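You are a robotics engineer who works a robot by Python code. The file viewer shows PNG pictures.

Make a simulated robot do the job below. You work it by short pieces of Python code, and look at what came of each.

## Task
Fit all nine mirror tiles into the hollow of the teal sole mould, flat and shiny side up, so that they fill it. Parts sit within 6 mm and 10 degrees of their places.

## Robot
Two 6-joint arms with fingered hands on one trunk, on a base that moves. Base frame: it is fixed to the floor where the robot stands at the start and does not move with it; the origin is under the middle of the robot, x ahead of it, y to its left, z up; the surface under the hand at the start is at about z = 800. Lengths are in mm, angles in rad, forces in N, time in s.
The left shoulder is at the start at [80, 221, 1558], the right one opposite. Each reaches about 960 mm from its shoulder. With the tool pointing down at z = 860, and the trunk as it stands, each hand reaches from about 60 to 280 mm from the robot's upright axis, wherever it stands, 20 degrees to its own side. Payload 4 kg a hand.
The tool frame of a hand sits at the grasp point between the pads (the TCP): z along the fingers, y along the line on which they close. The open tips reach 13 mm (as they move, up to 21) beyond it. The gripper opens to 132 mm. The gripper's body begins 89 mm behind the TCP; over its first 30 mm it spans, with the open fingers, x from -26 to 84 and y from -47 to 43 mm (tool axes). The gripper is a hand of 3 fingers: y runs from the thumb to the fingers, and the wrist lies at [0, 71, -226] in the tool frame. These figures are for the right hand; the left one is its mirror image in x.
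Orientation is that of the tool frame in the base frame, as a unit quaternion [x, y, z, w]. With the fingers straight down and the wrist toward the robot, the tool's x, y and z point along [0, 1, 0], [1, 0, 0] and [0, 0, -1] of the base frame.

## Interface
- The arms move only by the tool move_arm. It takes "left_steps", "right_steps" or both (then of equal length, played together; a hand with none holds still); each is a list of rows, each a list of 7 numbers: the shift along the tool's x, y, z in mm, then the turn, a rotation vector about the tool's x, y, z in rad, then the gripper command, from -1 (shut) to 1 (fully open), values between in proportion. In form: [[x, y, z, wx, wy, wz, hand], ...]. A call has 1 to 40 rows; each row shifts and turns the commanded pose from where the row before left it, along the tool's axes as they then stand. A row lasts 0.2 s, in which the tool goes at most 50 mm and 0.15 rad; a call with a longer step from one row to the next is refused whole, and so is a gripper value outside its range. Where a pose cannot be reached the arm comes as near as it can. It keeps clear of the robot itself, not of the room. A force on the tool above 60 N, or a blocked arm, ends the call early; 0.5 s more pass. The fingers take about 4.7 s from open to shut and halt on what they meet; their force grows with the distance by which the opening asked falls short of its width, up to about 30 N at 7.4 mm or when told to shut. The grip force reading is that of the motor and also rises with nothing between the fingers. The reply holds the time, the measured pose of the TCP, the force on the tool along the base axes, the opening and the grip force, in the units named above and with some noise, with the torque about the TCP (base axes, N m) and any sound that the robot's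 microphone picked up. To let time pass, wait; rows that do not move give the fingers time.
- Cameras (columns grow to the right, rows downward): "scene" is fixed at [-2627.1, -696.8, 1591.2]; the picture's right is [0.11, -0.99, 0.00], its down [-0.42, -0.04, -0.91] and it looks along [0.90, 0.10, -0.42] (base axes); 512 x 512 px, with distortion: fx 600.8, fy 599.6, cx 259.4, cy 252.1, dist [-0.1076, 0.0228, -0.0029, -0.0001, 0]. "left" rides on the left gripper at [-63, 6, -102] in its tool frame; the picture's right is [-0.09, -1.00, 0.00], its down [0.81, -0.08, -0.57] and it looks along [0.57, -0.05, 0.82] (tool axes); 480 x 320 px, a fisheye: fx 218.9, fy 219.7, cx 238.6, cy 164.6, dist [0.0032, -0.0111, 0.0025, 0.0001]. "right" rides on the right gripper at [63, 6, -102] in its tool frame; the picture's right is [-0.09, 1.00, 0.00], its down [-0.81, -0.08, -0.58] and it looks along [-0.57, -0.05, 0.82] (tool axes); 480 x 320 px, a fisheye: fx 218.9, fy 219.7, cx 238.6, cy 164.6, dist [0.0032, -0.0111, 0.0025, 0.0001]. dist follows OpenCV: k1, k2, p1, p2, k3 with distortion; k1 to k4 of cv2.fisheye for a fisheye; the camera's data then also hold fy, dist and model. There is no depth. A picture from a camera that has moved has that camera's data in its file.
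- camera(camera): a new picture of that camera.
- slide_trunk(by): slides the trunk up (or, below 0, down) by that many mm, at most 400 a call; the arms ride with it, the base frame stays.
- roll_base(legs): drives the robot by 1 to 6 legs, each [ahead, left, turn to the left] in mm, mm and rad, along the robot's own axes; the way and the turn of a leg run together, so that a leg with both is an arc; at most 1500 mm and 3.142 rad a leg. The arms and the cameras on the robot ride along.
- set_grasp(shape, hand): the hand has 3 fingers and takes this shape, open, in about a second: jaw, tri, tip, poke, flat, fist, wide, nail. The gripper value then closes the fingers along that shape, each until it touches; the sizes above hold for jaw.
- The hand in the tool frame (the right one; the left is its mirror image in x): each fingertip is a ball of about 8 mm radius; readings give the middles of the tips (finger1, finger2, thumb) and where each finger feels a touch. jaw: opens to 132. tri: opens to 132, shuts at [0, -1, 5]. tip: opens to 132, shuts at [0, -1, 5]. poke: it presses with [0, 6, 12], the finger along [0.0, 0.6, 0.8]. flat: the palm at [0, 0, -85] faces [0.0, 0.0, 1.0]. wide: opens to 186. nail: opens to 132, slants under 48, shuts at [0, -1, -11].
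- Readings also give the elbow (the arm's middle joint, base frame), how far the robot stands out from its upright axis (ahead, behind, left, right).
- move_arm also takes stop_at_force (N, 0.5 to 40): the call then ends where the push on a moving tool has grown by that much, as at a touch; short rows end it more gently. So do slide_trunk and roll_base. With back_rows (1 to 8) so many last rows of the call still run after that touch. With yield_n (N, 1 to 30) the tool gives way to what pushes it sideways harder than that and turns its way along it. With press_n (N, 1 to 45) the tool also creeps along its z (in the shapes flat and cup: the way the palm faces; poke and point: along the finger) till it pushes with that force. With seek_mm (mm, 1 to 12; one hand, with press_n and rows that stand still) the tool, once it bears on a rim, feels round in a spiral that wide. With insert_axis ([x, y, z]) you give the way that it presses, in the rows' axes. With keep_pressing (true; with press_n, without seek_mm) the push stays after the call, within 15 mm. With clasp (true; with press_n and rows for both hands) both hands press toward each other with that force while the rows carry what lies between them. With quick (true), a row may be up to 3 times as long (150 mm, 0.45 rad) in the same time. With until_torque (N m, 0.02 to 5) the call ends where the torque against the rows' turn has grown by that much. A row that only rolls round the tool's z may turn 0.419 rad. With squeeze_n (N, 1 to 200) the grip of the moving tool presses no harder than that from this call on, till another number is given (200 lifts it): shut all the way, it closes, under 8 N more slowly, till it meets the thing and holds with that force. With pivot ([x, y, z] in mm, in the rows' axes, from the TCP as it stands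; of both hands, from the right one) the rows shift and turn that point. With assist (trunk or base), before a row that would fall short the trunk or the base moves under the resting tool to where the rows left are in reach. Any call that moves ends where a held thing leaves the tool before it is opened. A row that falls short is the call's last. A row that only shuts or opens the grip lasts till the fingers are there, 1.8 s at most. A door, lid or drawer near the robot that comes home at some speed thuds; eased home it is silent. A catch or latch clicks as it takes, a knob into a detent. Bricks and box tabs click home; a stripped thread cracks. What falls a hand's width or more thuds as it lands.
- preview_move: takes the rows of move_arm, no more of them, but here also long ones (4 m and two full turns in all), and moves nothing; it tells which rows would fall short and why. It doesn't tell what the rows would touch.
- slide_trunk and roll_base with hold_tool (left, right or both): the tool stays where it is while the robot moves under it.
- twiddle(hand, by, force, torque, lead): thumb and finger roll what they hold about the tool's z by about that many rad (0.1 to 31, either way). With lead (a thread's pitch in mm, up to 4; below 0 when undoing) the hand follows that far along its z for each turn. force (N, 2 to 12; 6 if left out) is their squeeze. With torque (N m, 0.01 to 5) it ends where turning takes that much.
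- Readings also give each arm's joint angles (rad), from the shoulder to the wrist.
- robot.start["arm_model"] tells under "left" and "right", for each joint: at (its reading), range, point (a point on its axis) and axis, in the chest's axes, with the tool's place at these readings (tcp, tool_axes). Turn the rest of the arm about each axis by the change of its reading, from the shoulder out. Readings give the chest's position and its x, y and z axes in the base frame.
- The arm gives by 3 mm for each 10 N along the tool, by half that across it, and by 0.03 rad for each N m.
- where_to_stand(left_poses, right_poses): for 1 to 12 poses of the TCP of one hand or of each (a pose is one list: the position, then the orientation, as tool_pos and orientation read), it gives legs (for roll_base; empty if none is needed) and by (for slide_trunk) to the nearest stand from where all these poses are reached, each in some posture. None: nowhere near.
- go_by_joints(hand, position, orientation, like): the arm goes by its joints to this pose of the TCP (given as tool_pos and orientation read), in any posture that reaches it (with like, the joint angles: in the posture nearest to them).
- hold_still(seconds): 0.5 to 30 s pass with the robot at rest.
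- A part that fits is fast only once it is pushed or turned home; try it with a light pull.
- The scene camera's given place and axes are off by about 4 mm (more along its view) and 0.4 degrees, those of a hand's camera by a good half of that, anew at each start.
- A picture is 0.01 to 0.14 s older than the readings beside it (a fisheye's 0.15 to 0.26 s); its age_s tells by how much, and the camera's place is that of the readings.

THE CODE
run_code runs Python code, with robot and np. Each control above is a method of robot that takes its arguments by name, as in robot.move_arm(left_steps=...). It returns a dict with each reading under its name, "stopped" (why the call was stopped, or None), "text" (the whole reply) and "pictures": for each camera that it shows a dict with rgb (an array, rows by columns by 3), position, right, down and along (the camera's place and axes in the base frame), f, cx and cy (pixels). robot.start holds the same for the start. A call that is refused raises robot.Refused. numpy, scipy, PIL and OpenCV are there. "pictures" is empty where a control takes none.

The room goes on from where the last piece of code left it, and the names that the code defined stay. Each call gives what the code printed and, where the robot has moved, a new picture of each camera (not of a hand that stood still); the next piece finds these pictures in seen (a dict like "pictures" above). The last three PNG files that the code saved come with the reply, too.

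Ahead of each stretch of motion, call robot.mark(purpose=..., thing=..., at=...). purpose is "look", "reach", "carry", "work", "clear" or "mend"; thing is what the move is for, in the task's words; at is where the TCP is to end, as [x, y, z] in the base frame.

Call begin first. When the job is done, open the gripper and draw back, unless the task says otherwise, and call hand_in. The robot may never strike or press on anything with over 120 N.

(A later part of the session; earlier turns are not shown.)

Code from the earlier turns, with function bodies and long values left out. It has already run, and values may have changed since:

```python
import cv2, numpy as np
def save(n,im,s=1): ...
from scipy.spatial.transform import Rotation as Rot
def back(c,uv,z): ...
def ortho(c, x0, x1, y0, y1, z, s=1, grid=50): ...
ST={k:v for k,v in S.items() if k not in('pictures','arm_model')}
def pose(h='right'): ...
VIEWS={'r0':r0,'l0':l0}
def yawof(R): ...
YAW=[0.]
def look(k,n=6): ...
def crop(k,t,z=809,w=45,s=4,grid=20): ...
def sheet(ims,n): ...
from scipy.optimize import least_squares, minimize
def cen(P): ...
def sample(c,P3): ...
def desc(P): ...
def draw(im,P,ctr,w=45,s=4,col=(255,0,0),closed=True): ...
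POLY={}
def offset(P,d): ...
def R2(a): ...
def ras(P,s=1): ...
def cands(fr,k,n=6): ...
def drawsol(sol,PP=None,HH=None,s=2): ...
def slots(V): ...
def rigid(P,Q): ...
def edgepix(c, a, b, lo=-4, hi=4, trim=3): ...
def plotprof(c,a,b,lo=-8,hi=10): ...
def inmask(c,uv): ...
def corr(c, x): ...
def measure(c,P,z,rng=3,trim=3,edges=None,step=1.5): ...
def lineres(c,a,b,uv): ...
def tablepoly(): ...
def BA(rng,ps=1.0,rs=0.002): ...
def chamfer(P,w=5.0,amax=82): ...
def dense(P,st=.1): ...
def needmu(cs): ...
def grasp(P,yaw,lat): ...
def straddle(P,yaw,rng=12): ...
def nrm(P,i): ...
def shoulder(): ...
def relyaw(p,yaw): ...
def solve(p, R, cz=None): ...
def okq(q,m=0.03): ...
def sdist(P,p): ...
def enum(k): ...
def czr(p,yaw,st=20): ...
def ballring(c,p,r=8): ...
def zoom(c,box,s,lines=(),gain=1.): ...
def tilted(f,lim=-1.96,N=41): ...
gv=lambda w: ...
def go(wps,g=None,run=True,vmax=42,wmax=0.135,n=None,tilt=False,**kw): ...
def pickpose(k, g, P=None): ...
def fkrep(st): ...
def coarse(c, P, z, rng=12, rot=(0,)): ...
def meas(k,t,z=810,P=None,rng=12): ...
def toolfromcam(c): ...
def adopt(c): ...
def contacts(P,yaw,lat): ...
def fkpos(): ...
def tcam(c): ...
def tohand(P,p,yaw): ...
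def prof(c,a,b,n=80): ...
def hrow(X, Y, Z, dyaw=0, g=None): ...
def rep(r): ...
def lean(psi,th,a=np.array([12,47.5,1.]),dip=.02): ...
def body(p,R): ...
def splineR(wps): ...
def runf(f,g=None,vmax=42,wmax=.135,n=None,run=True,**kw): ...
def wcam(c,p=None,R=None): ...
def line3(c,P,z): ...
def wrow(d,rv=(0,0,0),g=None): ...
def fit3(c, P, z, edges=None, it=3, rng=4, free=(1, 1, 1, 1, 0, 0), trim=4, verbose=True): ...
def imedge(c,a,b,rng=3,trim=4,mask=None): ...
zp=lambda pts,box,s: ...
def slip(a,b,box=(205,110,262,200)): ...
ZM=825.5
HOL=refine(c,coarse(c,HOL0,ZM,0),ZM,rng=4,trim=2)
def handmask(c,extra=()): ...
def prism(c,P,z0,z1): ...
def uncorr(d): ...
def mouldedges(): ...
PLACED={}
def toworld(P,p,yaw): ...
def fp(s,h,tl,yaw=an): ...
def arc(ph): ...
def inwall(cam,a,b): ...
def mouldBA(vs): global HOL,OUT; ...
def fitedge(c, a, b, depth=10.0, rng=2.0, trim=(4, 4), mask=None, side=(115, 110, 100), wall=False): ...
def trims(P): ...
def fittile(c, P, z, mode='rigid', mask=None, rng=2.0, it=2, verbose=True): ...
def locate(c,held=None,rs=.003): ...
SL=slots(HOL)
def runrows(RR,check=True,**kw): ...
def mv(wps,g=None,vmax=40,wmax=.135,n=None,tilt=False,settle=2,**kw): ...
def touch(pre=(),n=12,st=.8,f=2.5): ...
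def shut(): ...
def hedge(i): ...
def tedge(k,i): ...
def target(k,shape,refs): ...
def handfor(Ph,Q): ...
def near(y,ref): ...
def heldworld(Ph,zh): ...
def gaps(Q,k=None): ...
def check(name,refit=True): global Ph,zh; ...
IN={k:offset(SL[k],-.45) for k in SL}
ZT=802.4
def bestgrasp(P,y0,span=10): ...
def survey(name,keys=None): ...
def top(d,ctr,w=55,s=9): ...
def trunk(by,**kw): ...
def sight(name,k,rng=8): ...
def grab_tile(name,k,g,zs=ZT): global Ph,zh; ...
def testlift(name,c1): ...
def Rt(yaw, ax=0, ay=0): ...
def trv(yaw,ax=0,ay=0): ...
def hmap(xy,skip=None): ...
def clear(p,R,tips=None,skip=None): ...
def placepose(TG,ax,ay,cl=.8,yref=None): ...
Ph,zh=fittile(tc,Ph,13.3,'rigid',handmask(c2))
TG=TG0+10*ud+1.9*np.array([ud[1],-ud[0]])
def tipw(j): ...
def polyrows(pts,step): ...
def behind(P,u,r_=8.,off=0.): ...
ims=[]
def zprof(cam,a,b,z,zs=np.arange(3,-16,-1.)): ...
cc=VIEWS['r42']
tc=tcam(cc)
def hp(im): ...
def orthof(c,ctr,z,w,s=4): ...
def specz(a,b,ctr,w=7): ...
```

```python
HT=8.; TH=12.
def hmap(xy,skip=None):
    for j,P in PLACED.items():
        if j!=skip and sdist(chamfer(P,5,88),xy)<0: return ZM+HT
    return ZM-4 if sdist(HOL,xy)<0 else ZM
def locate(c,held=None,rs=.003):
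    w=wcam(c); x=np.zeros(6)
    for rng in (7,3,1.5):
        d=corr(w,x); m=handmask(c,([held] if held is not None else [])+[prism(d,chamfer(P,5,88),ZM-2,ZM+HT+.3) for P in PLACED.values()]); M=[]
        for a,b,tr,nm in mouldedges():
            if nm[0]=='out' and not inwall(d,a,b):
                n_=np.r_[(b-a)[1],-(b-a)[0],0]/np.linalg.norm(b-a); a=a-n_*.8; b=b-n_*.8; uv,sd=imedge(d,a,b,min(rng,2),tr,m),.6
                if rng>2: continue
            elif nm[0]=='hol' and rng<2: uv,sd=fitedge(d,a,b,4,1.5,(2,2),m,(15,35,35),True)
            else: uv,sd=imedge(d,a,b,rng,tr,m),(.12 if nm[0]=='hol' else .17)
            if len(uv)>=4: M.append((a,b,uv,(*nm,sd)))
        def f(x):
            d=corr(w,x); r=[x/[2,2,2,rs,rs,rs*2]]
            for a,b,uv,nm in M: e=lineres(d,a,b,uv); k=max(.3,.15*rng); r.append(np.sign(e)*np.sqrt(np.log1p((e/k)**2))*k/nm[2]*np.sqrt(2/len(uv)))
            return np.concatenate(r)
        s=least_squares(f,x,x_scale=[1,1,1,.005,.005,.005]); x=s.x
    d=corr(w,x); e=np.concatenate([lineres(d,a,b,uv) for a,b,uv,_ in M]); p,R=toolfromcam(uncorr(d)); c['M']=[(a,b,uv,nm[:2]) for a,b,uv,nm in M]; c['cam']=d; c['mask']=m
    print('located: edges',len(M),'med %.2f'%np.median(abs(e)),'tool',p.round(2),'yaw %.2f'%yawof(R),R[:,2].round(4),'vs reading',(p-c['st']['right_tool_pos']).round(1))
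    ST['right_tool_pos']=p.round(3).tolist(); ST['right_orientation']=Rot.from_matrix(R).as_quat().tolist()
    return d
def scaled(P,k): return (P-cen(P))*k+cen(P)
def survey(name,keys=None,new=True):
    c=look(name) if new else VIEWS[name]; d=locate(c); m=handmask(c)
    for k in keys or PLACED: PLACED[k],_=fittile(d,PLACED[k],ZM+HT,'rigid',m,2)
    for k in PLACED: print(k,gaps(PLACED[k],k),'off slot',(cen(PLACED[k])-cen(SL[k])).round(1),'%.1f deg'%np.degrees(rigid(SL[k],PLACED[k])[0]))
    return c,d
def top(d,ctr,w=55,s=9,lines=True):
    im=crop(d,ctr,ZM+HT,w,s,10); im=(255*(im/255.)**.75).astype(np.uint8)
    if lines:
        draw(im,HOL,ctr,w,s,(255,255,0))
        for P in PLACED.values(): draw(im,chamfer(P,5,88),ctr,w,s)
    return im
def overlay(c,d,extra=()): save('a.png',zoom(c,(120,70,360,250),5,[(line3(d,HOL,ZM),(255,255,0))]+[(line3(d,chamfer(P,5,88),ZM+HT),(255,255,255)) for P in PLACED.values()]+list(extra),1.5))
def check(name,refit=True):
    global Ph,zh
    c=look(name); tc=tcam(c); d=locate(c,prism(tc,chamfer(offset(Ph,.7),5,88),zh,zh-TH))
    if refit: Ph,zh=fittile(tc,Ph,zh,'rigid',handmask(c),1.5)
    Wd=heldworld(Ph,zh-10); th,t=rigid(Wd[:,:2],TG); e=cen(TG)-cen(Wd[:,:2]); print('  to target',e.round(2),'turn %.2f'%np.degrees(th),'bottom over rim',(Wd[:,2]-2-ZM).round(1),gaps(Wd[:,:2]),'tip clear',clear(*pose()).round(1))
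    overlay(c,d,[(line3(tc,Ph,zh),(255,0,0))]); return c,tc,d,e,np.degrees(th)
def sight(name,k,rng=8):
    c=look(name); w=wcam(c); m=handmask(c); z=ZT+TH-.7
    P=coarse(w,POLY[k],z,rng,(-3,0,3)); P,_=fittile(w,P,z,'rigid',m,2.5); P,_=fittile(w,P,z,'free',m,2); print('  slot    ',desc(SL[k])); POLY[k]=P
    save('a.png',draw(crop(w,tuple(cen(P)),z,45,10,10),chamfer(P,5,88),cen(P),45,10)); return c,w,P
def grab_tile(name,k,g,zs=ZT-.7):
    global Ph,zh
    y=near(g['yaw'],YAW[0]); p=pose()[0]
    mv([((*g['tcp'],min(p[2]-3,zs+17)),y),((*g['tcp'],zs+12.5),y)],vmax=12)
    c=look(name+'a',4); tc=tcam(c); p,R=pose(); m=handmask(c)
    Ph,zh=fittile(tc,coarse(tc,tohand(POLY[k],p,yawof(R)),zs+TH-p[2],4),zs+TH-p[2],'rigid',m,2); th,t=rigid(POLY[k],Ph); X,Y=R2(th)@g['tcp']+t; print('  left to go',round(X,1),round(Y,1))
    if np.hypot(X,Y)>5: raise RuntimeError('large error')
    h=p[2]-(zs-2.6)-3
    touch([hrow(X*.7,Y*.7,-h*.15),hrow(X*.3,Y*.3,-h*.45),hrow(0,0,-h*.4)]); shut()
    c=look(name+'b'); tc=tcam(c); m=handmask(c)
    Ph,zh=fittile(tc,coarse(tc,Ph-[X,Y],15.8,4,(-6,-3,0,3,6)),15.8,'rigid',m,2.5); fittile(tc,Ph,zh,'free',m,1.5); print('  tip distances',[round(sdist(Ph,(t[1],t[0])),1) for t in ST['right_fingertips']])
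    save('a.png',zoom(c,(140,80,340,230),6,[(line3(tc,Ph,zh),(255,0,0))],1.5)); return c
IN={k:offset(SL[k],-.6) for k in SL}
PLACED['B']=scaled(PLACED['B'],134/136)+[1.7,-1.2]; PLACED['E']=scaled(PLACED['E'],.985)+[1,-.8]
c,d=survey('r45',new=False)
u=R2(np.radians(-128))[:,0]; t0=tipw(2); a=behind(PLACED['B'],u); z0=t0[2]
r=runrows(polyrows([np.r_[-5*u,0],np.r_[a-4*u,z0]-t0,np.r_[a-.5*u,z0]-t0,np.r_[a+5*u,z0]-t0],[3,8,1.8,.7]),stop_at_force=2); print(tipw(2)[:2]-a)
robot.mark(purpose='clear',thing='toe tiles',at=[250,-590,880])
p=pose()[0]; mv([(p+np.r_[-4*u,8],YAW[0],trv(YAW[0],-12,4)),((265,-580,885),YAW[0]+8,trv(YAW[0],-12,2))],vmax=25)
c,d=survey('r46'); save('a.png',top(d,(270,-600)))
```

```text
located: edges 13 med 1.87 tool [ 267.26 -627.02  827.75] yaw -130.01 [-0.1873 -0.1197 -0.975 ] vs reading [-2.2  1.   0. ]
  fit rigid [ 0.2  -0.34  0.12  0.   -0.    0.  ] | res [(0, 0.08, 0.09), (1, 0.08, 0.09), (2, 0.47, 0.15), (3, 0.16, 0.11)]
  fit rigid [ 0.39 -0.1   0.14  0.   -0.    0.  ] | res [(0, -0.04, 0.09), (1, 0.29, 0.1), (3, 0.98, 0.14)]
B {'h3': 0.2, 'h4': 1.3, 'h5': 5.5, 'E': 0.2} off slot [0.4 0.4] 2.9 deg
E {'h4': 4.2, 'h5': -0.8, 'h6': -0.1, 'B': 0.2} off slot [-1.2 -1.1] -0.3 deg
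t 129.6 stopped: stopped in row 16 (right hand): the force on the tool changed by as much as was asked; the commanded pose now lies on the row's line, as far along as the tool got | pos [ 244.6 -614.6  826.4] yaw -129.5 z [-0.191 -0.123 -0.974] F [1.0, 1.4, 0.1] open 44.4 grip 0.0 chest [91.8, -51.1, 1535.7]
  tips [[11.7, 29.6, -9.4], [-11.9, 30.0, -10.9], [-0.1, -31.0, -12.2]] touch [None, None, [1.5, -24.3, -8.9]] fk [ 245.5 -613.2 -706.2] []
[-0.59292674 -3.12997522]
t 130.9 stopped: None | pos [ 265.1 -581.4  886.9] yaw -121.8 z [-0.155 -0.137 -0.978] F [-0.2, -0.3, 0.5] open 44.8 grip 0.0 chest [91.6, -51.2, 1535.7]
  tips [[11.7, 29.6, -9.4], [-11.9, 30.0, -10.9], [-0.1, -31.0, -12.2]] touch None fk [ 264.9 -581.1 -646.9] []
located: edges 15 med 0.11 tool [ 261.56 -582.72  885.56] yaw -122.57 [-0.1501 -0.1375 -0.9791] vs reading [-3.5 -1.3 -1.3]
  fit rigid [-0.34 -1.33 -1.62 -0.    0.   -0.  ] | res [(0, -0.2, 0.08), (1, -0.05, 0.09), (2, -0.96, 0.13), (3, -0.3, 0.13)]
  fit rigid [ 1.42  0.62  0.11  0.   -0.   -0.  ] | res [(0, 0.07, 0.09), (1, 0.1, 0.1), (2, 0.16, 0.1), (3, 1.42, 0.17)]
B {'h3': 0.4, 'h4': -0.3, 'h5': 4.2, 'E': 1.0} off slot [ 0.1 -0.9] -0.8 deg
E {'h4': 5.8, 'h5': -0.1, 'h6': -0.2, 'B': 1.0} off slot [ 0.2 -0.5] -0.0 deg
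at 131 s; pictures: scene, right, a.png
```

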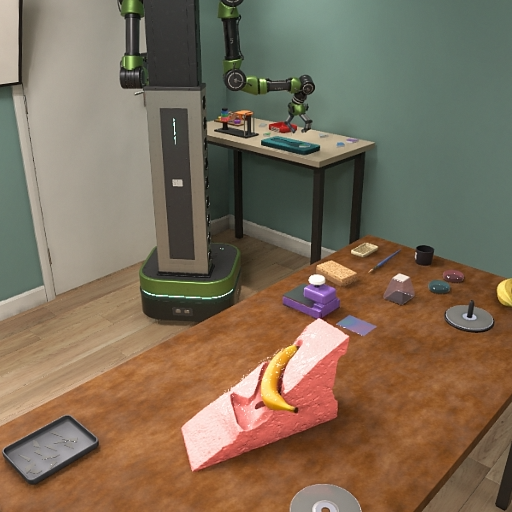

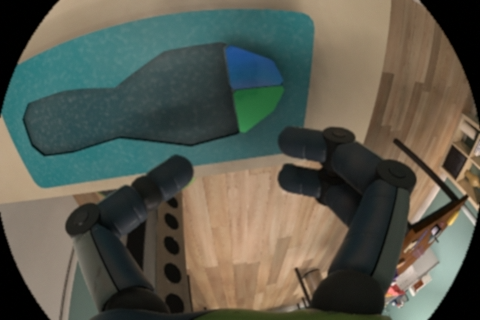

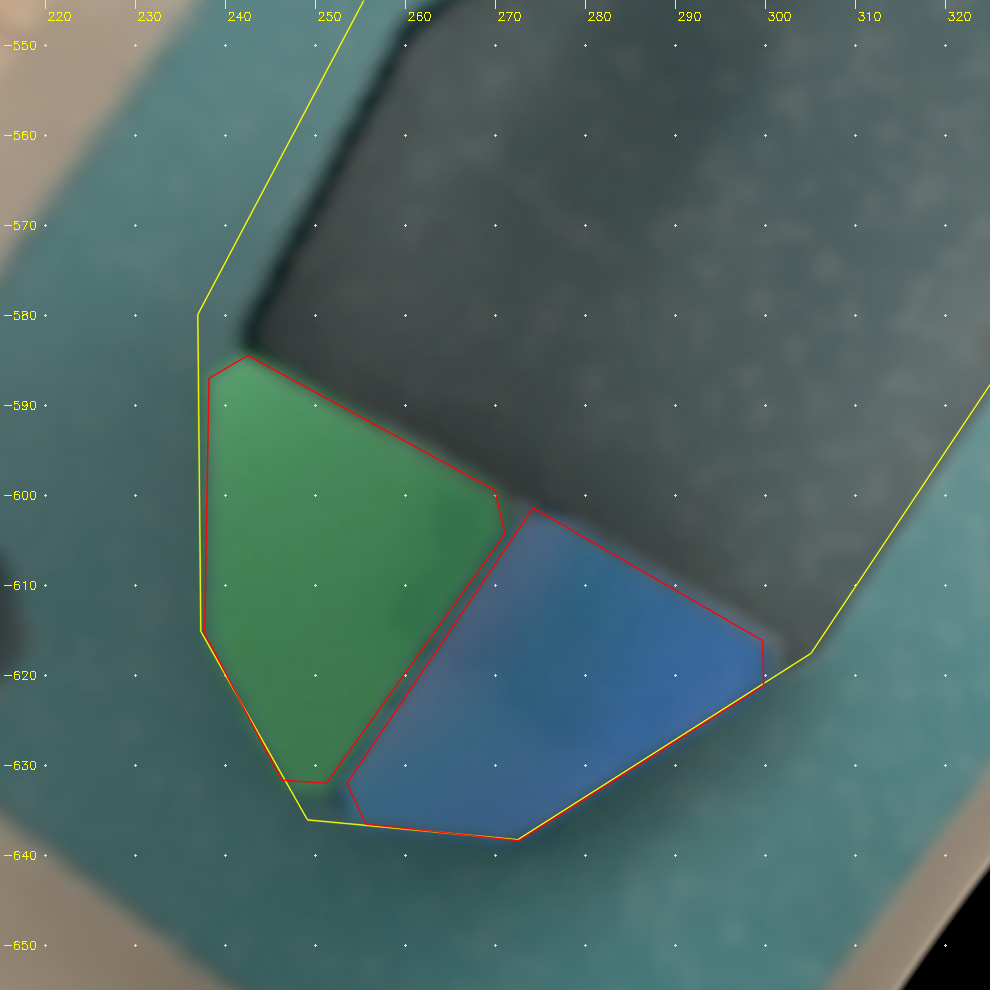

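```python
GC=grasp(IN['C'],nrm(IN['C'],2),1); pk,yk=pickpose('C',GC); print(GC['mu'],pk,yk,czr([*pk,799],yk,10),czr([*pk,835],yk,10))
robot.mark(purpose='reach',thing='four-sided silver mirror tile',at=[*map(float,pk),800])
mv([((500,-490,945),-20),((*pk,975),near(yk,80))],gv(44),tilt=True)
c,w,P=sight('r47','C'); save('b.png',ortho(w,480,860,-560,-260,832,3,20))
```

```text
0.1953125 [ 760.61282924 -354.80600407] 82.34529822567498 (1165, 1415) (1205, 1445)
tilt max 0.48 ends 0.0 0.0
t 138.3 stopped: None | pos [ 761.2 -344.7  972.7] yaw 83.1 z [-0.004 -0.002 -1.   ] F [0.0, 0.5, 0.3] open 44.8 grip 0.1 chest [92.5, -51.7, 1535.4]
  tips [[11.7, 29.6, -9.4], [-11.9, 30.0, -10.9], [-0.1, -31.0, -12.2]] touch None fk [ 759.9 -342.6 -558.3] []
  fit rigid [ 0.09 -0.07 -0.05  0.   -0.   -0.  ] | res [(0, 0.3, 0.11), (1, -0.01, 0.09), (2, 0.15, 0.1), (3, -0.17, 0.13)]
  fit free <118> 40.3 <91> 39.8 <76> 56.7 <75> 30.3  area 1632 | res [(0, 0.0, 0.11), (1, -0.0, 0.09), (2, -0.0, 0.1), (3, -0.0, 0.12)]
  slot     <121> 40.5 <91> 40.9 <75> 59.0 <73> 31.2  area 1707
at 138 s; pictures: scene, right, a.png, b.png
```

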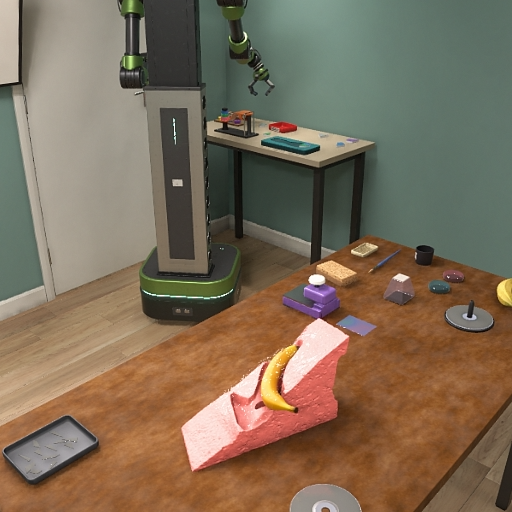

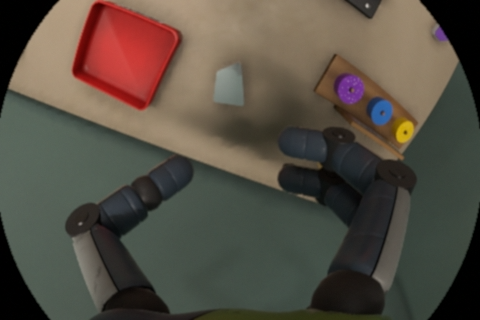

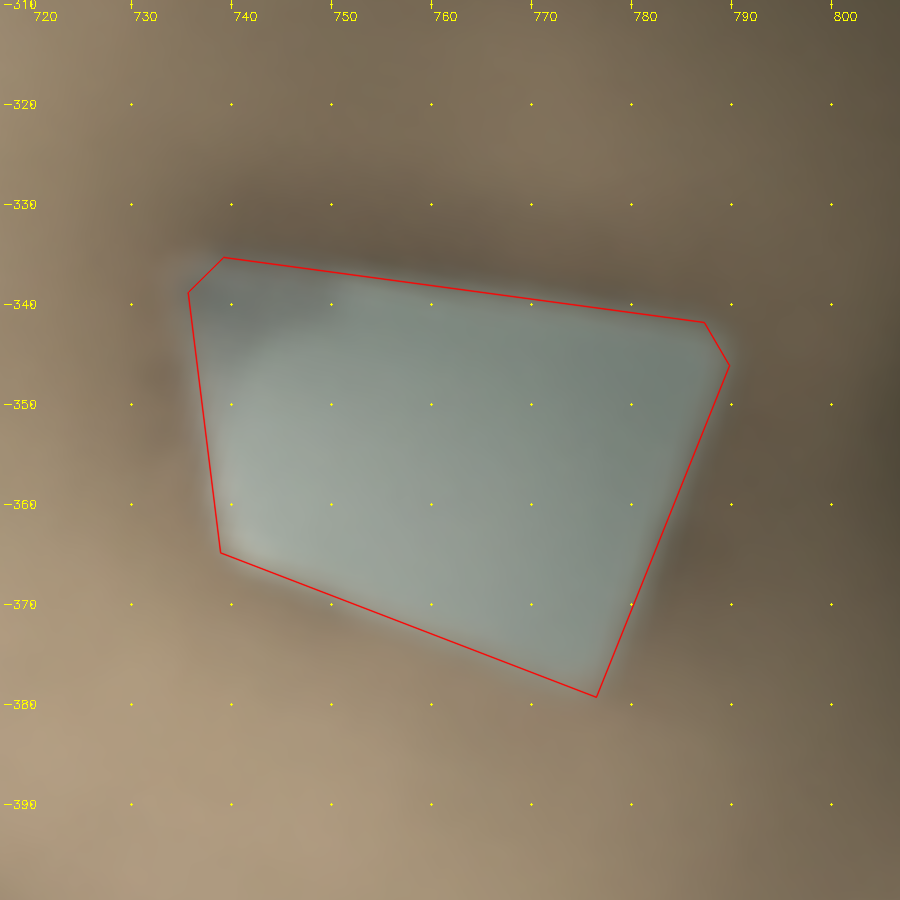

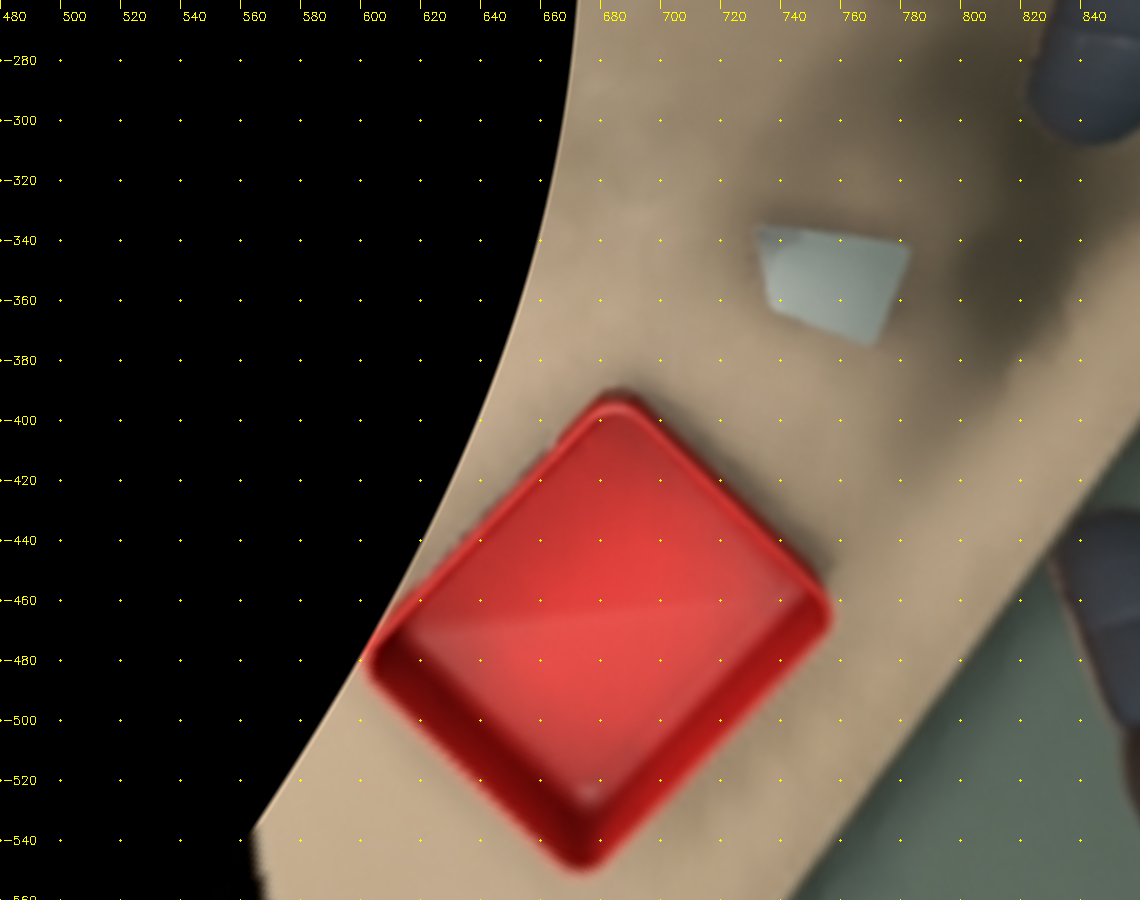

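```python
def raw():
    r=LASTR[0]; ST['right_tool_pos']=r['right_tool_pos']; ST['right_orientation']=r['right_orientation']
LASTR=[dict(ST)]
def upd(r):
    for k,v in r.items():
        if k!='pictures': ST[k]=v
    LASTR[0]={k:v for k,v in r.items() if k!='pictures'}; return r
trunk(-135)
g=grasp(P,nrm(P,2),1); print(g)
c1=grab_tile('r48','C',g); c2=testlift('r49',c1)
r=upd(robot.hold_still(seconds=1.5)); rep(r); c3=look('r50'); fittile(tcam(c3),Ph,zh,'6',handmask(c3),2.5); print(slip(c2,c3,(200,95,270,215)))
tc=tcam(c3); save('a.png',np.hstack([zoom(c,(170,75,310,230),4,[(line3(tc,Ph,zh),(255,0,0))],1.5) for c in (c1,c2,c3)]))
```

```text
t 140.4 stopped: None | pos [ 763.4 -345.   840. ] yaw 83.1 z [-0.004 -0.002 -1.   ] F [-0.4, -0.2, -0.9] open 44.8 grip 0.1 chest [92.7, -50.6, 1401.3]
  tips [[11.7, 29.6, -9.4], [-11.9, 30.0, -10.9], [-0.1, -31.0, -12.2]] touch None fk [ 759.8 -343.1 -558.4] []
{'tcp': array([ 760.78980774, -355.47474742]), 'w': np.float64(34.98634665396841), 'dif': np.float64(2.9045753322520795e-05), 'mu': 0.1875, 'balls': [array([ 752.54628461, -329.13857903]), array([ 775.73502103, -332.27585549]), array([ 757.30489224, -381.23324939])], 'yaw': np.float64(82.29513015143604), 'lat': 1}
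t 141.7 stopped: None | pos [ 759.8 -354.3  812.4] yaw 82.5 z [-0.008 -0.001 -1.   ] F [-0.5, 0.2, -0.1] open 44.8 grip 0.0 chest [92.4, -50.6, 1401.4]
  tips [[11.7, 29.6, -9.4], [-11.9, 30.0, -10.9], [-0.1, -31.0, -12.2]] touch None fk [ 757.2 -353.8 -584.3] []
  fit rigid [-0.09  0.28  0.38 -0.    0.    0.  ] | res [(0, -0.37, 0.13), (1, -0.68, 0.09), (2, -0.55, 0.11), (3, -0.7, 0.09)]
  left to go 0.9 -0.4
t 144.4 stopped: stopped in row 11 (right hand): the force on the tool changed by as much as was asked; the commanded pose now lies on the row's line, as far along as the tool got | pos [ 762.7 -355.7  798.3] yaw 82.5 z [-0.008 -0.003 -1.   ] F [-0.6, 0.4, 1.5] open 43.9 grip 0.1 chest [92.3, -50.6, 1401.4]
  tips [[11.7, 29.6, -9.4], [-11.9, 30.0, -10.9], [-0.1, -31.0, -12.2]] touch [None, None, [-3.3, -31.3, -0.1]] fk [ 758.8 -353.3 -598.9] []
t 146.7 stopped: None | pos [ 762.2 -355.   796.2] yaw 82.7 z [-0.006 -0.002 -1.   ] F [0.1, -1.5, 2.3] open 32.5 grip 5.5 chest [92.1, -50.3, 1400.5]
  tips [[12.3, 22.8, -10.9], [-12.1, 22.6, -11.7], [-0.2, -24.7, -13.4]] touch [[10.6, 15.6, -10.8], [-11.5, 17.4, -11.0], [-2.0, -21.3, -8.2]] fk [ 760.  -353.1 -599.2] []
  fit rigid [-0.09  0.45  0.15  0.   -0.   -0.  ] | res [(0, 0.09, 0.09), (1, 0.01, 0.09), (3, 0.19, 0.09)]
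  fit free <123> 39.4 <90> 40.1 <76> 57.9 <71> 30.8  area 1635 | res [(0, 0.0, 0.09), (1, 0.0, 0.09), (3, 0.0, 0.09)]
  tip distances [7.0, 6.4, 6.5]
t 147.7 stopped: None | pos [ 760.1 -354.1  807.7] yaw 82.7 z [-0.006  0.    -1.   ] F [0.1, -0.5, -0.1] open 31.7 grip 3.7 chest [92.4, -50.5, 1400.5]
  tips [[12.3, 22.8, -10.9], [-12.1, 22.6, -11.7], [0.5, -25.2, -11.4]] touch [[10.4, 15.2, -11.3], [-11.9, 15.2, -11.0], [-1.9, -17.5, -12.3]] fk [ 758.7 -352.6 -590.3] []
  fit 6 [ -4.91 -11.61   0.51 -18.03  -0.66  -5.84] | res [(0, -0.01, 0.11), (1, -0.0, 0.1), (2, -0.74, 0.22), (3, -0.0, 0.12)]
t 149.2 stopped: None | pos [ 760.3 -354.2  807.7] yaw 82.7 z [-0.006  0.    -1.   ] F [-0.3, 0.0, 0.0] open 31.7 grip 3.5 chest [92.6, -50.5, 1400.5]
  tips [[12.3, 22.8, -10.9], [-12.1, 22.6, -11.7], [0.5, -25.2, -11.4]] touch [[11.4, 15.9, -10.0], [-12.3, 16.9, -11.7], [-2.5, -18.0, -11.9]] fk [ 759.9 -352.6 -589.1] []
  fit 6 [ -5.05 -11.93   0.56 -18.6   -0.39  -5.97] | res [(0, -0.01, 0.1), (1, -0.0, 0.1), (2, -0.76, 0.22), (3, -0.0, 0.12)]
[ 0.09 -0.15]
at 149 s; pictures: scene, right, left, a.png
```

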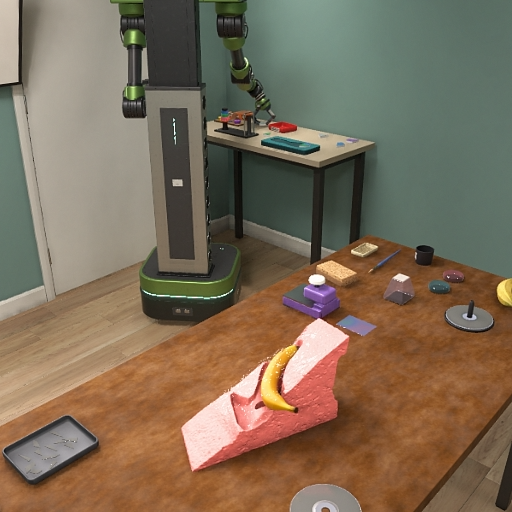

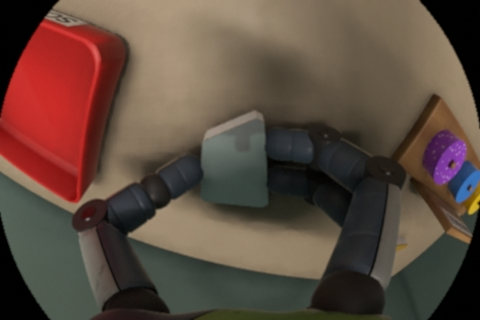

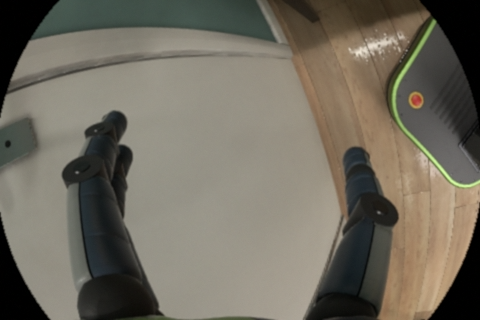

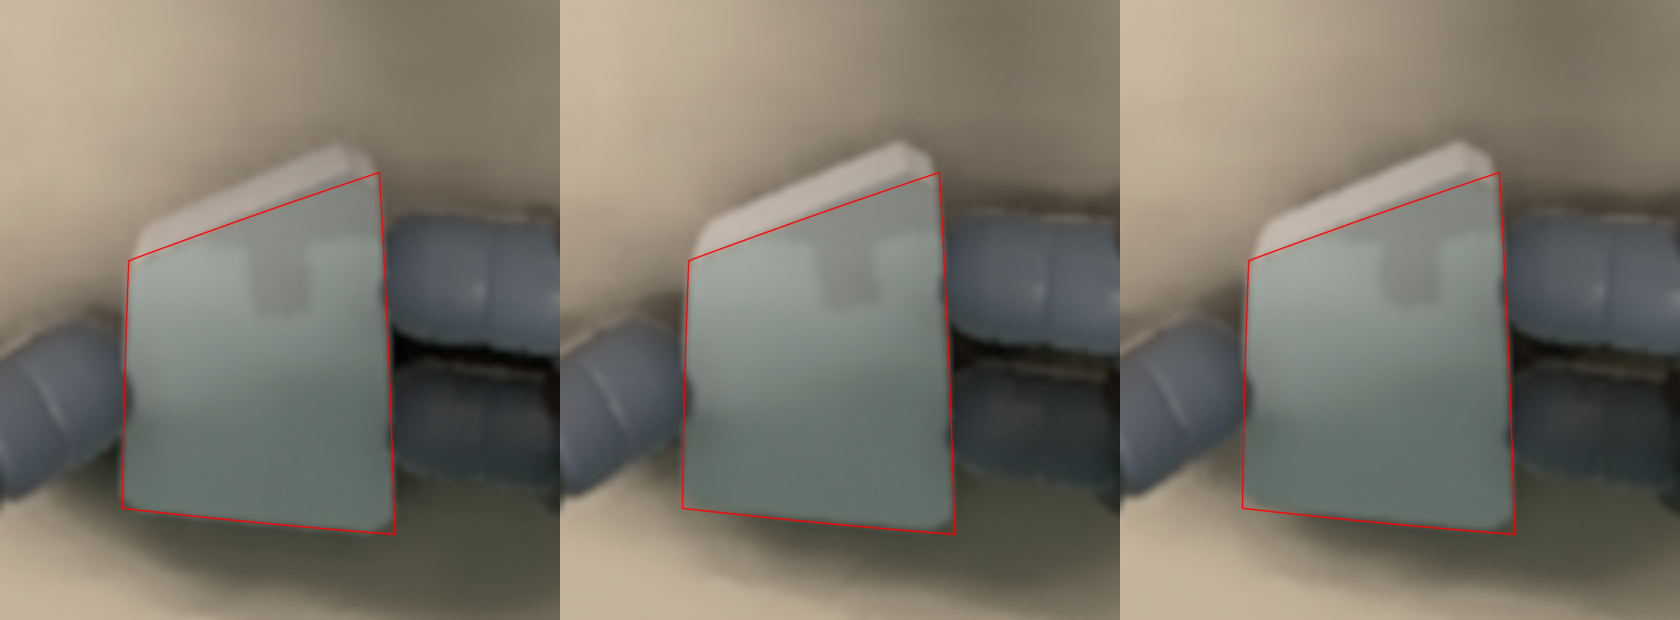

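```python
def asslot(k,P,g_=.5): S_=offset(SL[k],-g_); th,t=rigid(S_,P); return S_@R2(th).T+t
Ph,zh=fittile(tcam(c1),asslot('C',Ph),16.0,'rigid',handmask(c1)); print(Ph.round(1)); zh=15.3
Ph,zh=fittile(tcam(c3),Ph,zh,'rigid',handmask(c3))
for k in 'BE': PLACED[k],_=fittile(VIEWS['r46']['cam'],asslot(k,PLACED[k]),ZM+HT,'rigid',handmask(VIEWS['r46'])); print(gaps(PLACED[k],k))
def placepose(TG,ax,ay,cl=.8,yref=None):
    _,y=handfor(Ph,TG); y=near(y,YAW[0] if yref is None else yref); B3=np.c_[Ph[:,1],Ph[:,0],np.full(len(Ph),-(zh-10))]
    for _ in range(2): th,t=rigid((B3@Rt(y,ax,ay).T)[:,:2],TG); y+=np.degrees(th)
    R=Rt(y,ax,ay); p=np.r_[t,ZM]; p[2]+=cl-clear(p,R).min(); print('place',p.round(1),'yaw %.1f'%y,'tip clear',clear(p,R).round(1),'corner heights',((p+B3@R.T)[:,2]-2-ZM).round(1)); return p,y
TG=target('C',Ph,[(0,hedge(2),1.8),(1,tedge('B',3),1.3)]); print(gaps(TG)); pp,py=placepose(TG,3,0,yref=-14)
robot.mark(purpose='carry',thing='four-sided silver mirror tile',at=[*map(float,pp)])
trunk(115)
mv([((520,-480,905),35),(pp+[12,6,30],py+3),(pp+[0,0,14],py,trv(py,3,0))],vmax=36,tilt=True)
c,tc,d,e,th=check('r51')
```

```text
fit rigid [-0.15  0.21  0.21 -0.   -0.    0.  ] | res [(0, 0.11, 0.09), (1, -0.12, 0.09), (3, -0.21, 0.09)]
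[[-13.7  19.3]
 [-22.3 -19.5]
 [ 16.4 -28.8]
 [ 15.   28.9]]
  fit rigid [-0.14 -0.11 -0.03 -0.    0.    0.  ] | res [(0, 0.05, 0.1), (1, -0.2, 0.1), (3, -0.16, 0.09)]
  fit rigid [ 0.11  0.05 -0.27 -0.    0.   -0.  ] | res [(0, -0.23, 0.08), (1, -0.03, 0.09), (2, -1.46, 0.13), (3, -0.53, 0.12)]
{'h3': 0.4, 'h4': -0.3, 'h5': 4.2, 'E': 0.3}
  fit rigid [-0.15 -0.07 -0.33  0.   -0.   -0.  ] | res [(0, 0.04, 0.09), (1, 0.18, 0.1), (2, 0.15, 0.1), (3, 1.51, 0.17)]
{'h4': 5.1, 'h5': -0.1, 'h6': -0.4, 'B': 0.7}
target shift [ 1.08 -0.78 -0.29] res [ 0.21 -0.21 -0.23  0.23]
{'h1': 1.9, 'h2': 1.6, 'h3': 1.6, 'B': 1.1, 'E': 5.6}
place [ 265.2 -567.4  822.8] yaw -16.0 tip clear [3.1 3.9 0.8] corner heights [ 1.3  1.8 -0.3 -0.2]
t 151.0 stopped: None | pos [ 761.8 -354.7  921.1] yaw 82.7 z [-0.006  0.002 -1.   ] F [-0.8, -0.5, -0.4] open 31.7 grip 3.2 chest [92.2, -50.4, 1515.8]
  tips [[12.3, 22.8, -10.9], [-12.1, 22.6, -11.7], [0.5, -25.2, -11.4]] touch [[11.5, 15.6, -10.8], [-11.5, 16.2, -11.2], [-2.5, -18.4, -12.6]] fk [ 759.1 -352.6 -590.1] []
tilt max 0.10 ends 0.0 0.02
t 155.3 stopped: None | pos [ 263.3 -564.1  838.6] yaw -16.5 z [-0.049  0.019 -0.999] F [0.0, 0.1, -1.0] open 31.0 grip 3.6 chest [90.2, -50.8, 1514.8]
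  tips [[12.1, 22.9, -9.9], [-11.1, 23.1, -10.2], [0.5, -25.0, -12.9]] touch [[11.1, 16.4, -11.2], [-12.3, 16.7, -10.5], [-2.6, -18.1, -11.3]] fk [ 262.1 -562.5 -675.2] []
located: edges 7 med 0.09 tool [ 262.24 -565.58  838.23] yaw -16.62 [-0.0516  0.0143 -0.9986] vs reading [-1.1 -1.5 -0.4]
  fit rigid [ 0.38 -0.06  0.25  0.   -0.   -0.  ] | res [(0, -0.02, 0.1), (1, 0.23, 0.16), (3, 0.12, 0.09)]
  to target [ 2.63 -1.7 ] turn 0.07 bottom over rim [16.7 17.2 15.2 15.2] {'h1': -0.4, 'h2': -1.6, 'h3': 1.6, 'B': 1.3} tip clear [17.5 17.8 17.8]
at 155 s; pictures: scene, right, left, a.png
```

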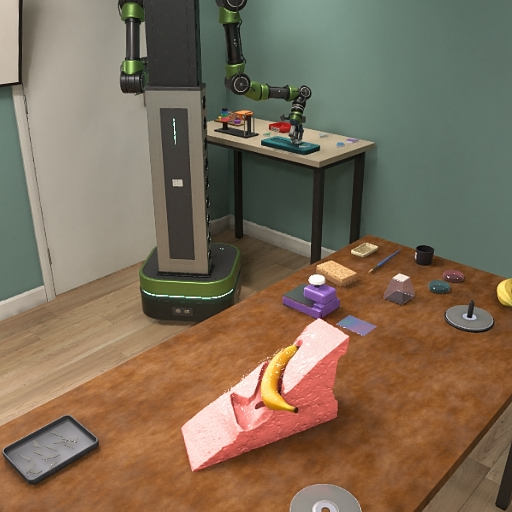

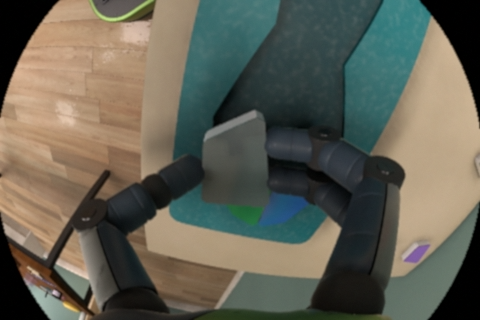

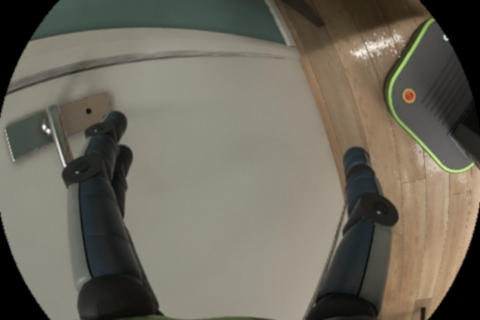

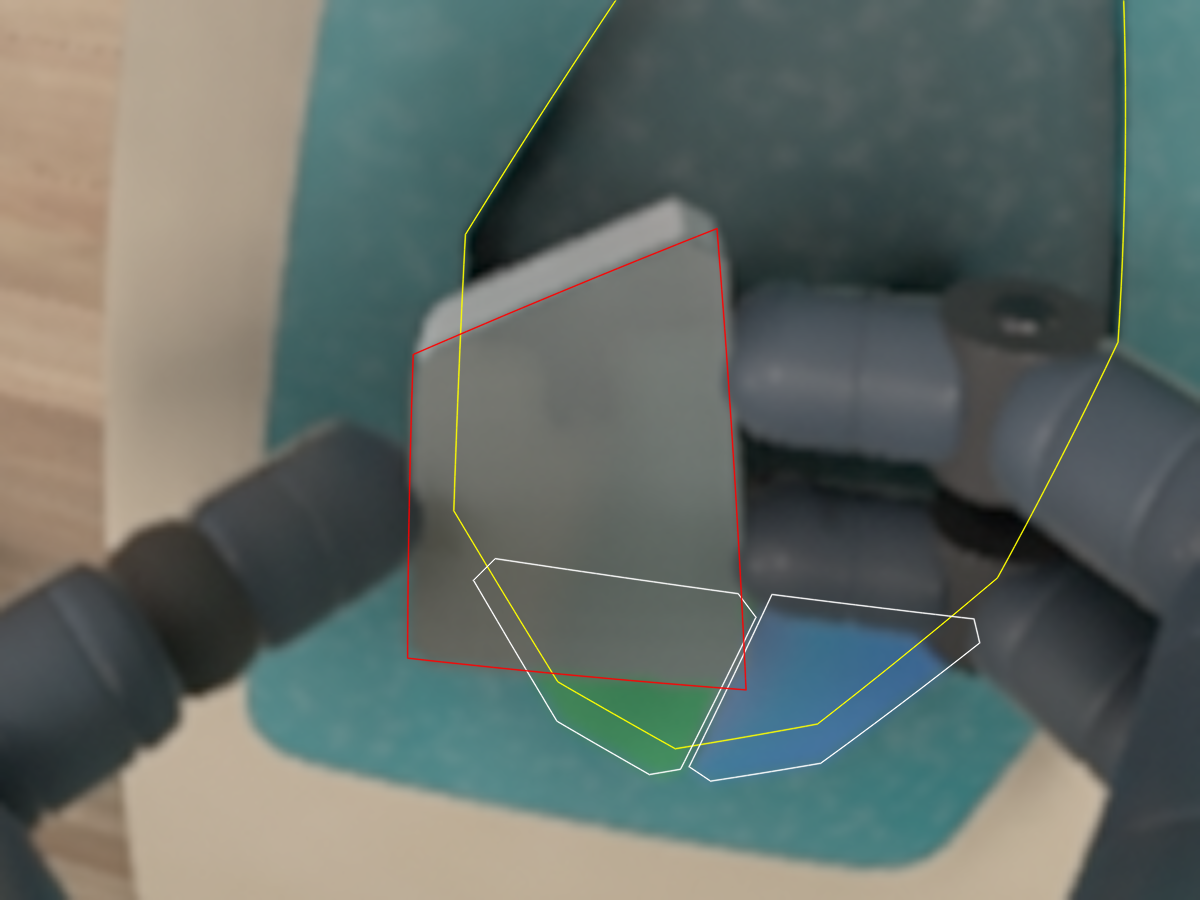

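```python
def release(name,k,w_):
    runrows([hrow(0,0,0,g=gv(w_))]*3,check=False)
    c=look(name); tc=tcam(c); d=locate(c,prism(tc,offset(Ph,1),zh,zh-18)); Q,z=fittile(d,coarse(d,TG,ZM+HT,3.5,(-4,-2,0,2,4)),ZM+HT,'rigid',handmask(c),2); print(gaps(Q),(cen(Q)-cen(TG)).round(1),'tip clear',clear(*pose()).round(1))
    overlay(c,d,[(line3(d,chamfer(Q,5,88),z),(255,0,0))]); PLACED[k]=Q; return c,d
pp,py=placepose(TG,3,0)
mv([(pp+[1.5,2,9],py,trv(py,3,0)),(pp+[1,1.2,4],py,trv(py,3,0)),(pp+[0,0,1.5],py,trv(py,3,0))],vmax=4,stop_at_force=3)
c,tc,d,e,th=check('r52')
touch([wrow([*e,-.6],[0,0,np.radians(th)])],st=.6,f=1.8)
c,tc,d,e,th=check('r53')
if min(gaps(heldworld(Ph,zh-10)[:,:2]).values())>.2: c,d=release('r54','C',42)
```

```text
place [ 264.9 -567.3  821.5] yaw -16.5 tip clear [0.8 1.1 1. ] corner heights [ 0.   0.4 -1.6 -1.5]
t 157.9 stopped: None | pos [ 265.9 -564.3  821.3] yaw -16.5 z [-0.049  0.016 -0.999] F [0.2, -0.5, 1.7] open 31.3 grip 3.4 chest [90.1, -50.9, 1514.8]
  tips [[12.1, 22.9, -9.9], [-11.8, 22.3, -11.3], [0.5, -25.0, -12.9]] touch [[11.5, 15.8, -12.0], [-11.8, 16.9, -11.6], [-0.7, -20.3, -8.6]] fk [ 266.6 -564.4 -692.1] []
located: edges 7 med 0.11 tool [ 264.67 -566.12  820.77] yaw -16.70 [-0.054   0.0122 -0.9985] vs reading [-1.2 -1.8 -0.5]
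  fit rigid [-0.01  0.11 -0.04 -0.   -0.    0.  ] | res [(0, 0.04, 0.09), (1, -0.69, 0.16), (3, -0.17, 0.09)]
  to target [ 0.18 -1.29] turn 0.24 bottom over rim [-0.8 -0.2 -2.3 -2.4] {'h1': 0.8, 'h2': 0.7, 'h3': 4.0, 'B': 2.2, 'E': 6.9} tip clear [-0.1  1.5  0.3]
t 158.8 stopped: stopped in row 2 (right hand): the force on the tool changed by as much as was asked; the commanded pose now lies on the row's line, as far along as the tool got | pos [ 265.8 -564.2  821.2] yaw -16.3 z [-0.053  0.02  -0.998] F [-0.2, -0.1, 2.4] open 30.8 grip 4.8 chest [89.9, -50.9, 1514.8]
  tips [[12.3, 22.3, -11.4], [-11.8, 22.3, -11.3], [-0.3, -25.0, -11.7]] touch [[11.2, 15.8, -11.5], [-12.6, 15.6, -11.3], [-2.2, -20.0, -8.5]] fk [ 266.7 -563.9 -692.2] []
located: edges 7 med 0.11 tool [ 265.67 -566.56  821.13] yaw -16.42 [-0.0584  0.0137 -0.9982] vs reading [-0.1 -2.4 -0.1]
  fit rigid [-0.71 -0.29 -0.26  0.   -0.   -0.  ] | res [(0, -0.04, 0.09), (1, 0.19, 0.12), (3, 0.28, 0.1)]
  to target [-0.1  -0.75] turn 0.54 bottom over rim [-0.3  0.3 -1.9 -2.1] {'h1': 1.5, 'h2': 1.1, 'h3': 3.4, 'B': 1.9, 'E': 6.3} tip clear [ 1.7  1.7 -0.4]
t 160.2 stopped: None | pos [ 267.9 -565.6  821.6] yaw -15.8 z [-0.044  0.019 -0.999] F [1.0, -0.3, 2.1] open 42.2 grip 0.0 chest [90.3, -50.8, 1514.8]
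  tips [[12.2, 26.7, -10.4], [-12.6, 27.6, -10.9], [-0.7, -31.3, -12.0]] touch [None, None, [-3.1, -31.2, -2.0]] fk [ 266.4 -564.7 -692.1] []
located: edges 7 med 0.11 tool [ 265.87 -567.28  820.74] yaw -16.00 [-0.0502  0.0149 -0.9986] vs reading [-2.  -1.7 -0.9]
  fit rigid [ 0.36  0.71  0.29  0.   -0.   -0.  ] | res [(0, 1.03, 0.12), (1, 0.27, 0.13), (2, 0.2, 0.09), (3, 0.12, 0.1)]
{'h1': 2.8, 'h2': 3.4, 'h3': 3.6, 'B': 2.1, 'E': 5.0} [1.9 0.2] tip clear [ 0.3  0.8 -0.3]
at 160 s; pictures: scene, right, a.png
```

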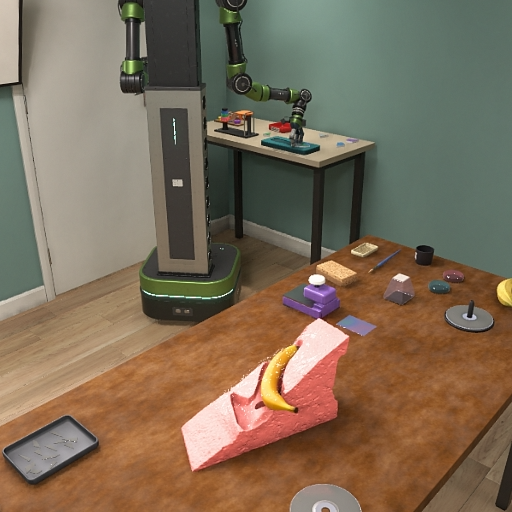

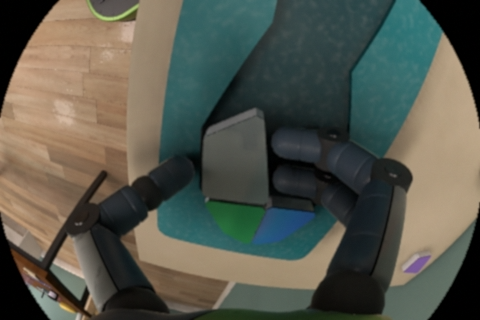

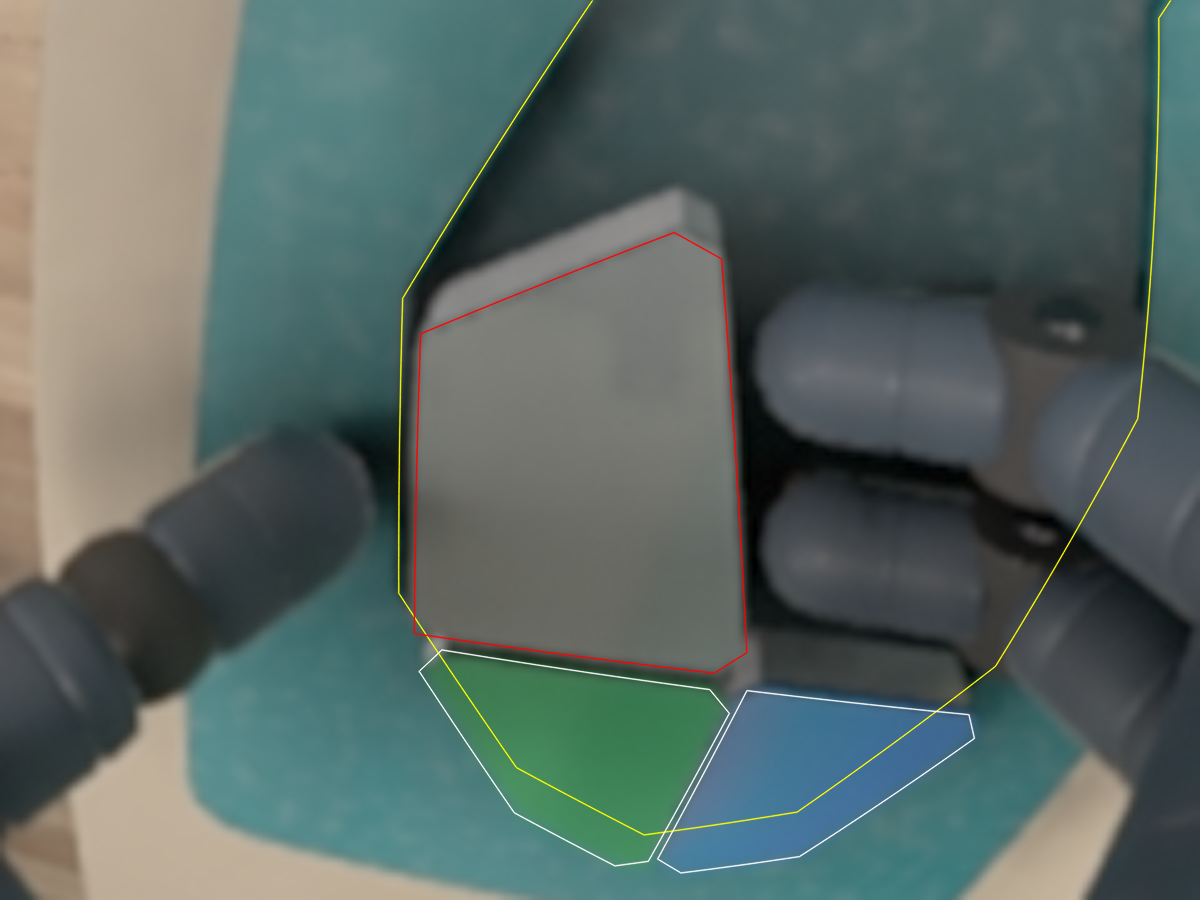

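```python
def dirv(a): return R2(np.radians(a))[:,0]
gap=min(sdist(PLACED['C'],tipw(j)[:2]) for j in (0,1))-7.3; print(gap)
robot.mark(purpose='work',thing='four-sided silver mirror tile',at=[*map(float,pose()[0]+[-8,0,1])])
a=dirv(166)*max(gap-.5,0)
r=runrows(polyrows([np.r_[a*.3,1.6],np.r_[a,1.6],np.r_[a+dirv(192)*3,1.6],np.r_[a+dirv(192)*8,1.6]],[2.2,2,1.1,.7]),stop_at_force=2)
PLACED['C']=target('C',PLACED['C'],[(0,hedge(2),.1),(1,tedge('B',3),.3)])
robot.mark(purpose='clear',thing='four-sided silver mirror tile',at=[275,-620,880])
p=pose()[0]; mv([(p+[3,-.5,6],YAW[0],trv(YAW[0],2)),(p+[5,-4,25],YAW[0]+2),((275,-620,880),YAW[0]+20)],vmax=25,tilt=True)
c,d=survey('r55'); save('a.png',top(d,(280,-590),60,8))
GH=bestgrasp(IN['H'],-6,8); pk,yk=pickpose('H',GH); print(pk,yk,relyaw(pk,yk),czr([*pk,799],yk,10))
for g in (grasp(IN['H'],nrm(IN['H'],1),0),grasp(IN['H'],nrm(IN['H'],2),3)):
    a,b=pickpose('H',g); print(g['w'],g['mu'],relyaw(a,b),czr([*a,799],b,10),czr([*g['tcp'],828],g['yaw']))
```

```text
3.341775622210725
t 163.6 stopped: stopped in row 13 (right hand): the force on the tool changed by as much as was asked; the commanded pose now lies on the row's line, as far along as the tool got | pos [ 257.1 -566.4  823.6] yaw -15.8 z [-0.044  0.019 -0.999] F [1.5, 1.2, 0.8] open 41.5 grip 0.1 chest [90.5, -50.8, 1514.8]
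  tips [[11.8, 29.5, -10.4], [-12.1, 28.9, -11.6], [0.7, -29.8, -12.1]] touch [[11.7, 21.7, -9.8], [-11.8, 21.6, -9.7], None] fk [ 257.5 -566.7 -689.6] []
target shift [-0.86 -0.81 -0.29] res [ 0.21 -0.21 -0.23  0.23]
t 165.4 stopped: None | pos [ 273.1 -618.6  880.6] yaw 3.1 z [-0.004  0.004 -1.   ] F [0.8, -0.4, 1.0] open 41.8 grip 0.0 chest [90.2, -51.0, 1514.8]
  tips [[11.8, 29.5, -10.4], [-12.1, 28.9, -11.6], [0.7, -29.8, -12.1]] touch None fk [ 273.2 -618.2 -633.7] []
located: edges 7 med 0.16 tool [ 272.08 -619.13  878.56] yaw 2.77 [-0.0041  0.0039 -1.    ] vs reading [-1.  -0.5 -2. ]
  fit rigid [ 0.05 -0.08  0.13  0.   -0.   -0.  ] | res [(0, -0.14, 0.11), (1, 0.2, 0.1), (2, 0.02, 0.13), (3, 0.09, 0.1)]
  fit rigid [ 0.31 -0.01  0.19 -0.   -0.    0.  ] | res [(0, 0.04, 0.12), (1, -0.2, 0.09), (2, -0.08, 0.09), (3, -0.32, 0.12)]
  fit rigid [ 0.22 -0.49 -0.49  0.   -0.    0.  ] | res [(0, 0.57, 0.08), (1, -0.01, 0.11), (2, 0.26, 0.08), (3, -0.15, 0.14)]
B {'h3': 0.5, 'h4': -0.1, 'h5': 4.1, 'E': 0.8, 'C': -0.1} off slot [ 0.2 -0.8] -1.1 deg
E {'h4': 5.4, 'h5': -0.1, 'h6': -0.4, 'B': 0.9, 'C': 5.9} off slot [ 0.4 -0.6] -0.3 deg
C {'h1': 2.0, 'h2': -0.1, 'h3': -0.3, 'B': -0.1, 'E': 5.9} off slot [-0.7 -1.3] -1.8 deg
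[(-14, 0.16), (-12, 0.11), (-10, 0.06), (-8, 0.02), (-6, 0.04), (-4, 0.09), (-2, 0.14), (0, 0.2), (2, 0.24)]
{'yaw': np.float64(-8.0), 'tcp': array([ 299.06, -583.57]), 'w': np.float64(42.87), 'mu': np.float64(0.02), 'lat': np.float64(0.6)}
[ 452.78959359 -851.4392161 ] -185.41669184265012 (np.float64(-121.63075209054597), np.float64(648.9540068887051)) (1145, 1395)
46.34196604495524 0.328125 (np.float64(-147.36540817488037), np.float64(647.9711343517026)) (1145, 1435) (1545, 1585)
48.816548855552895 0.2890625 (np.float64(-70.3471149074434), np.float64(650.7487689871126)) (1185, 1255) (1245, 1585)
at 165 s; pictures: scene, right, a.png
```

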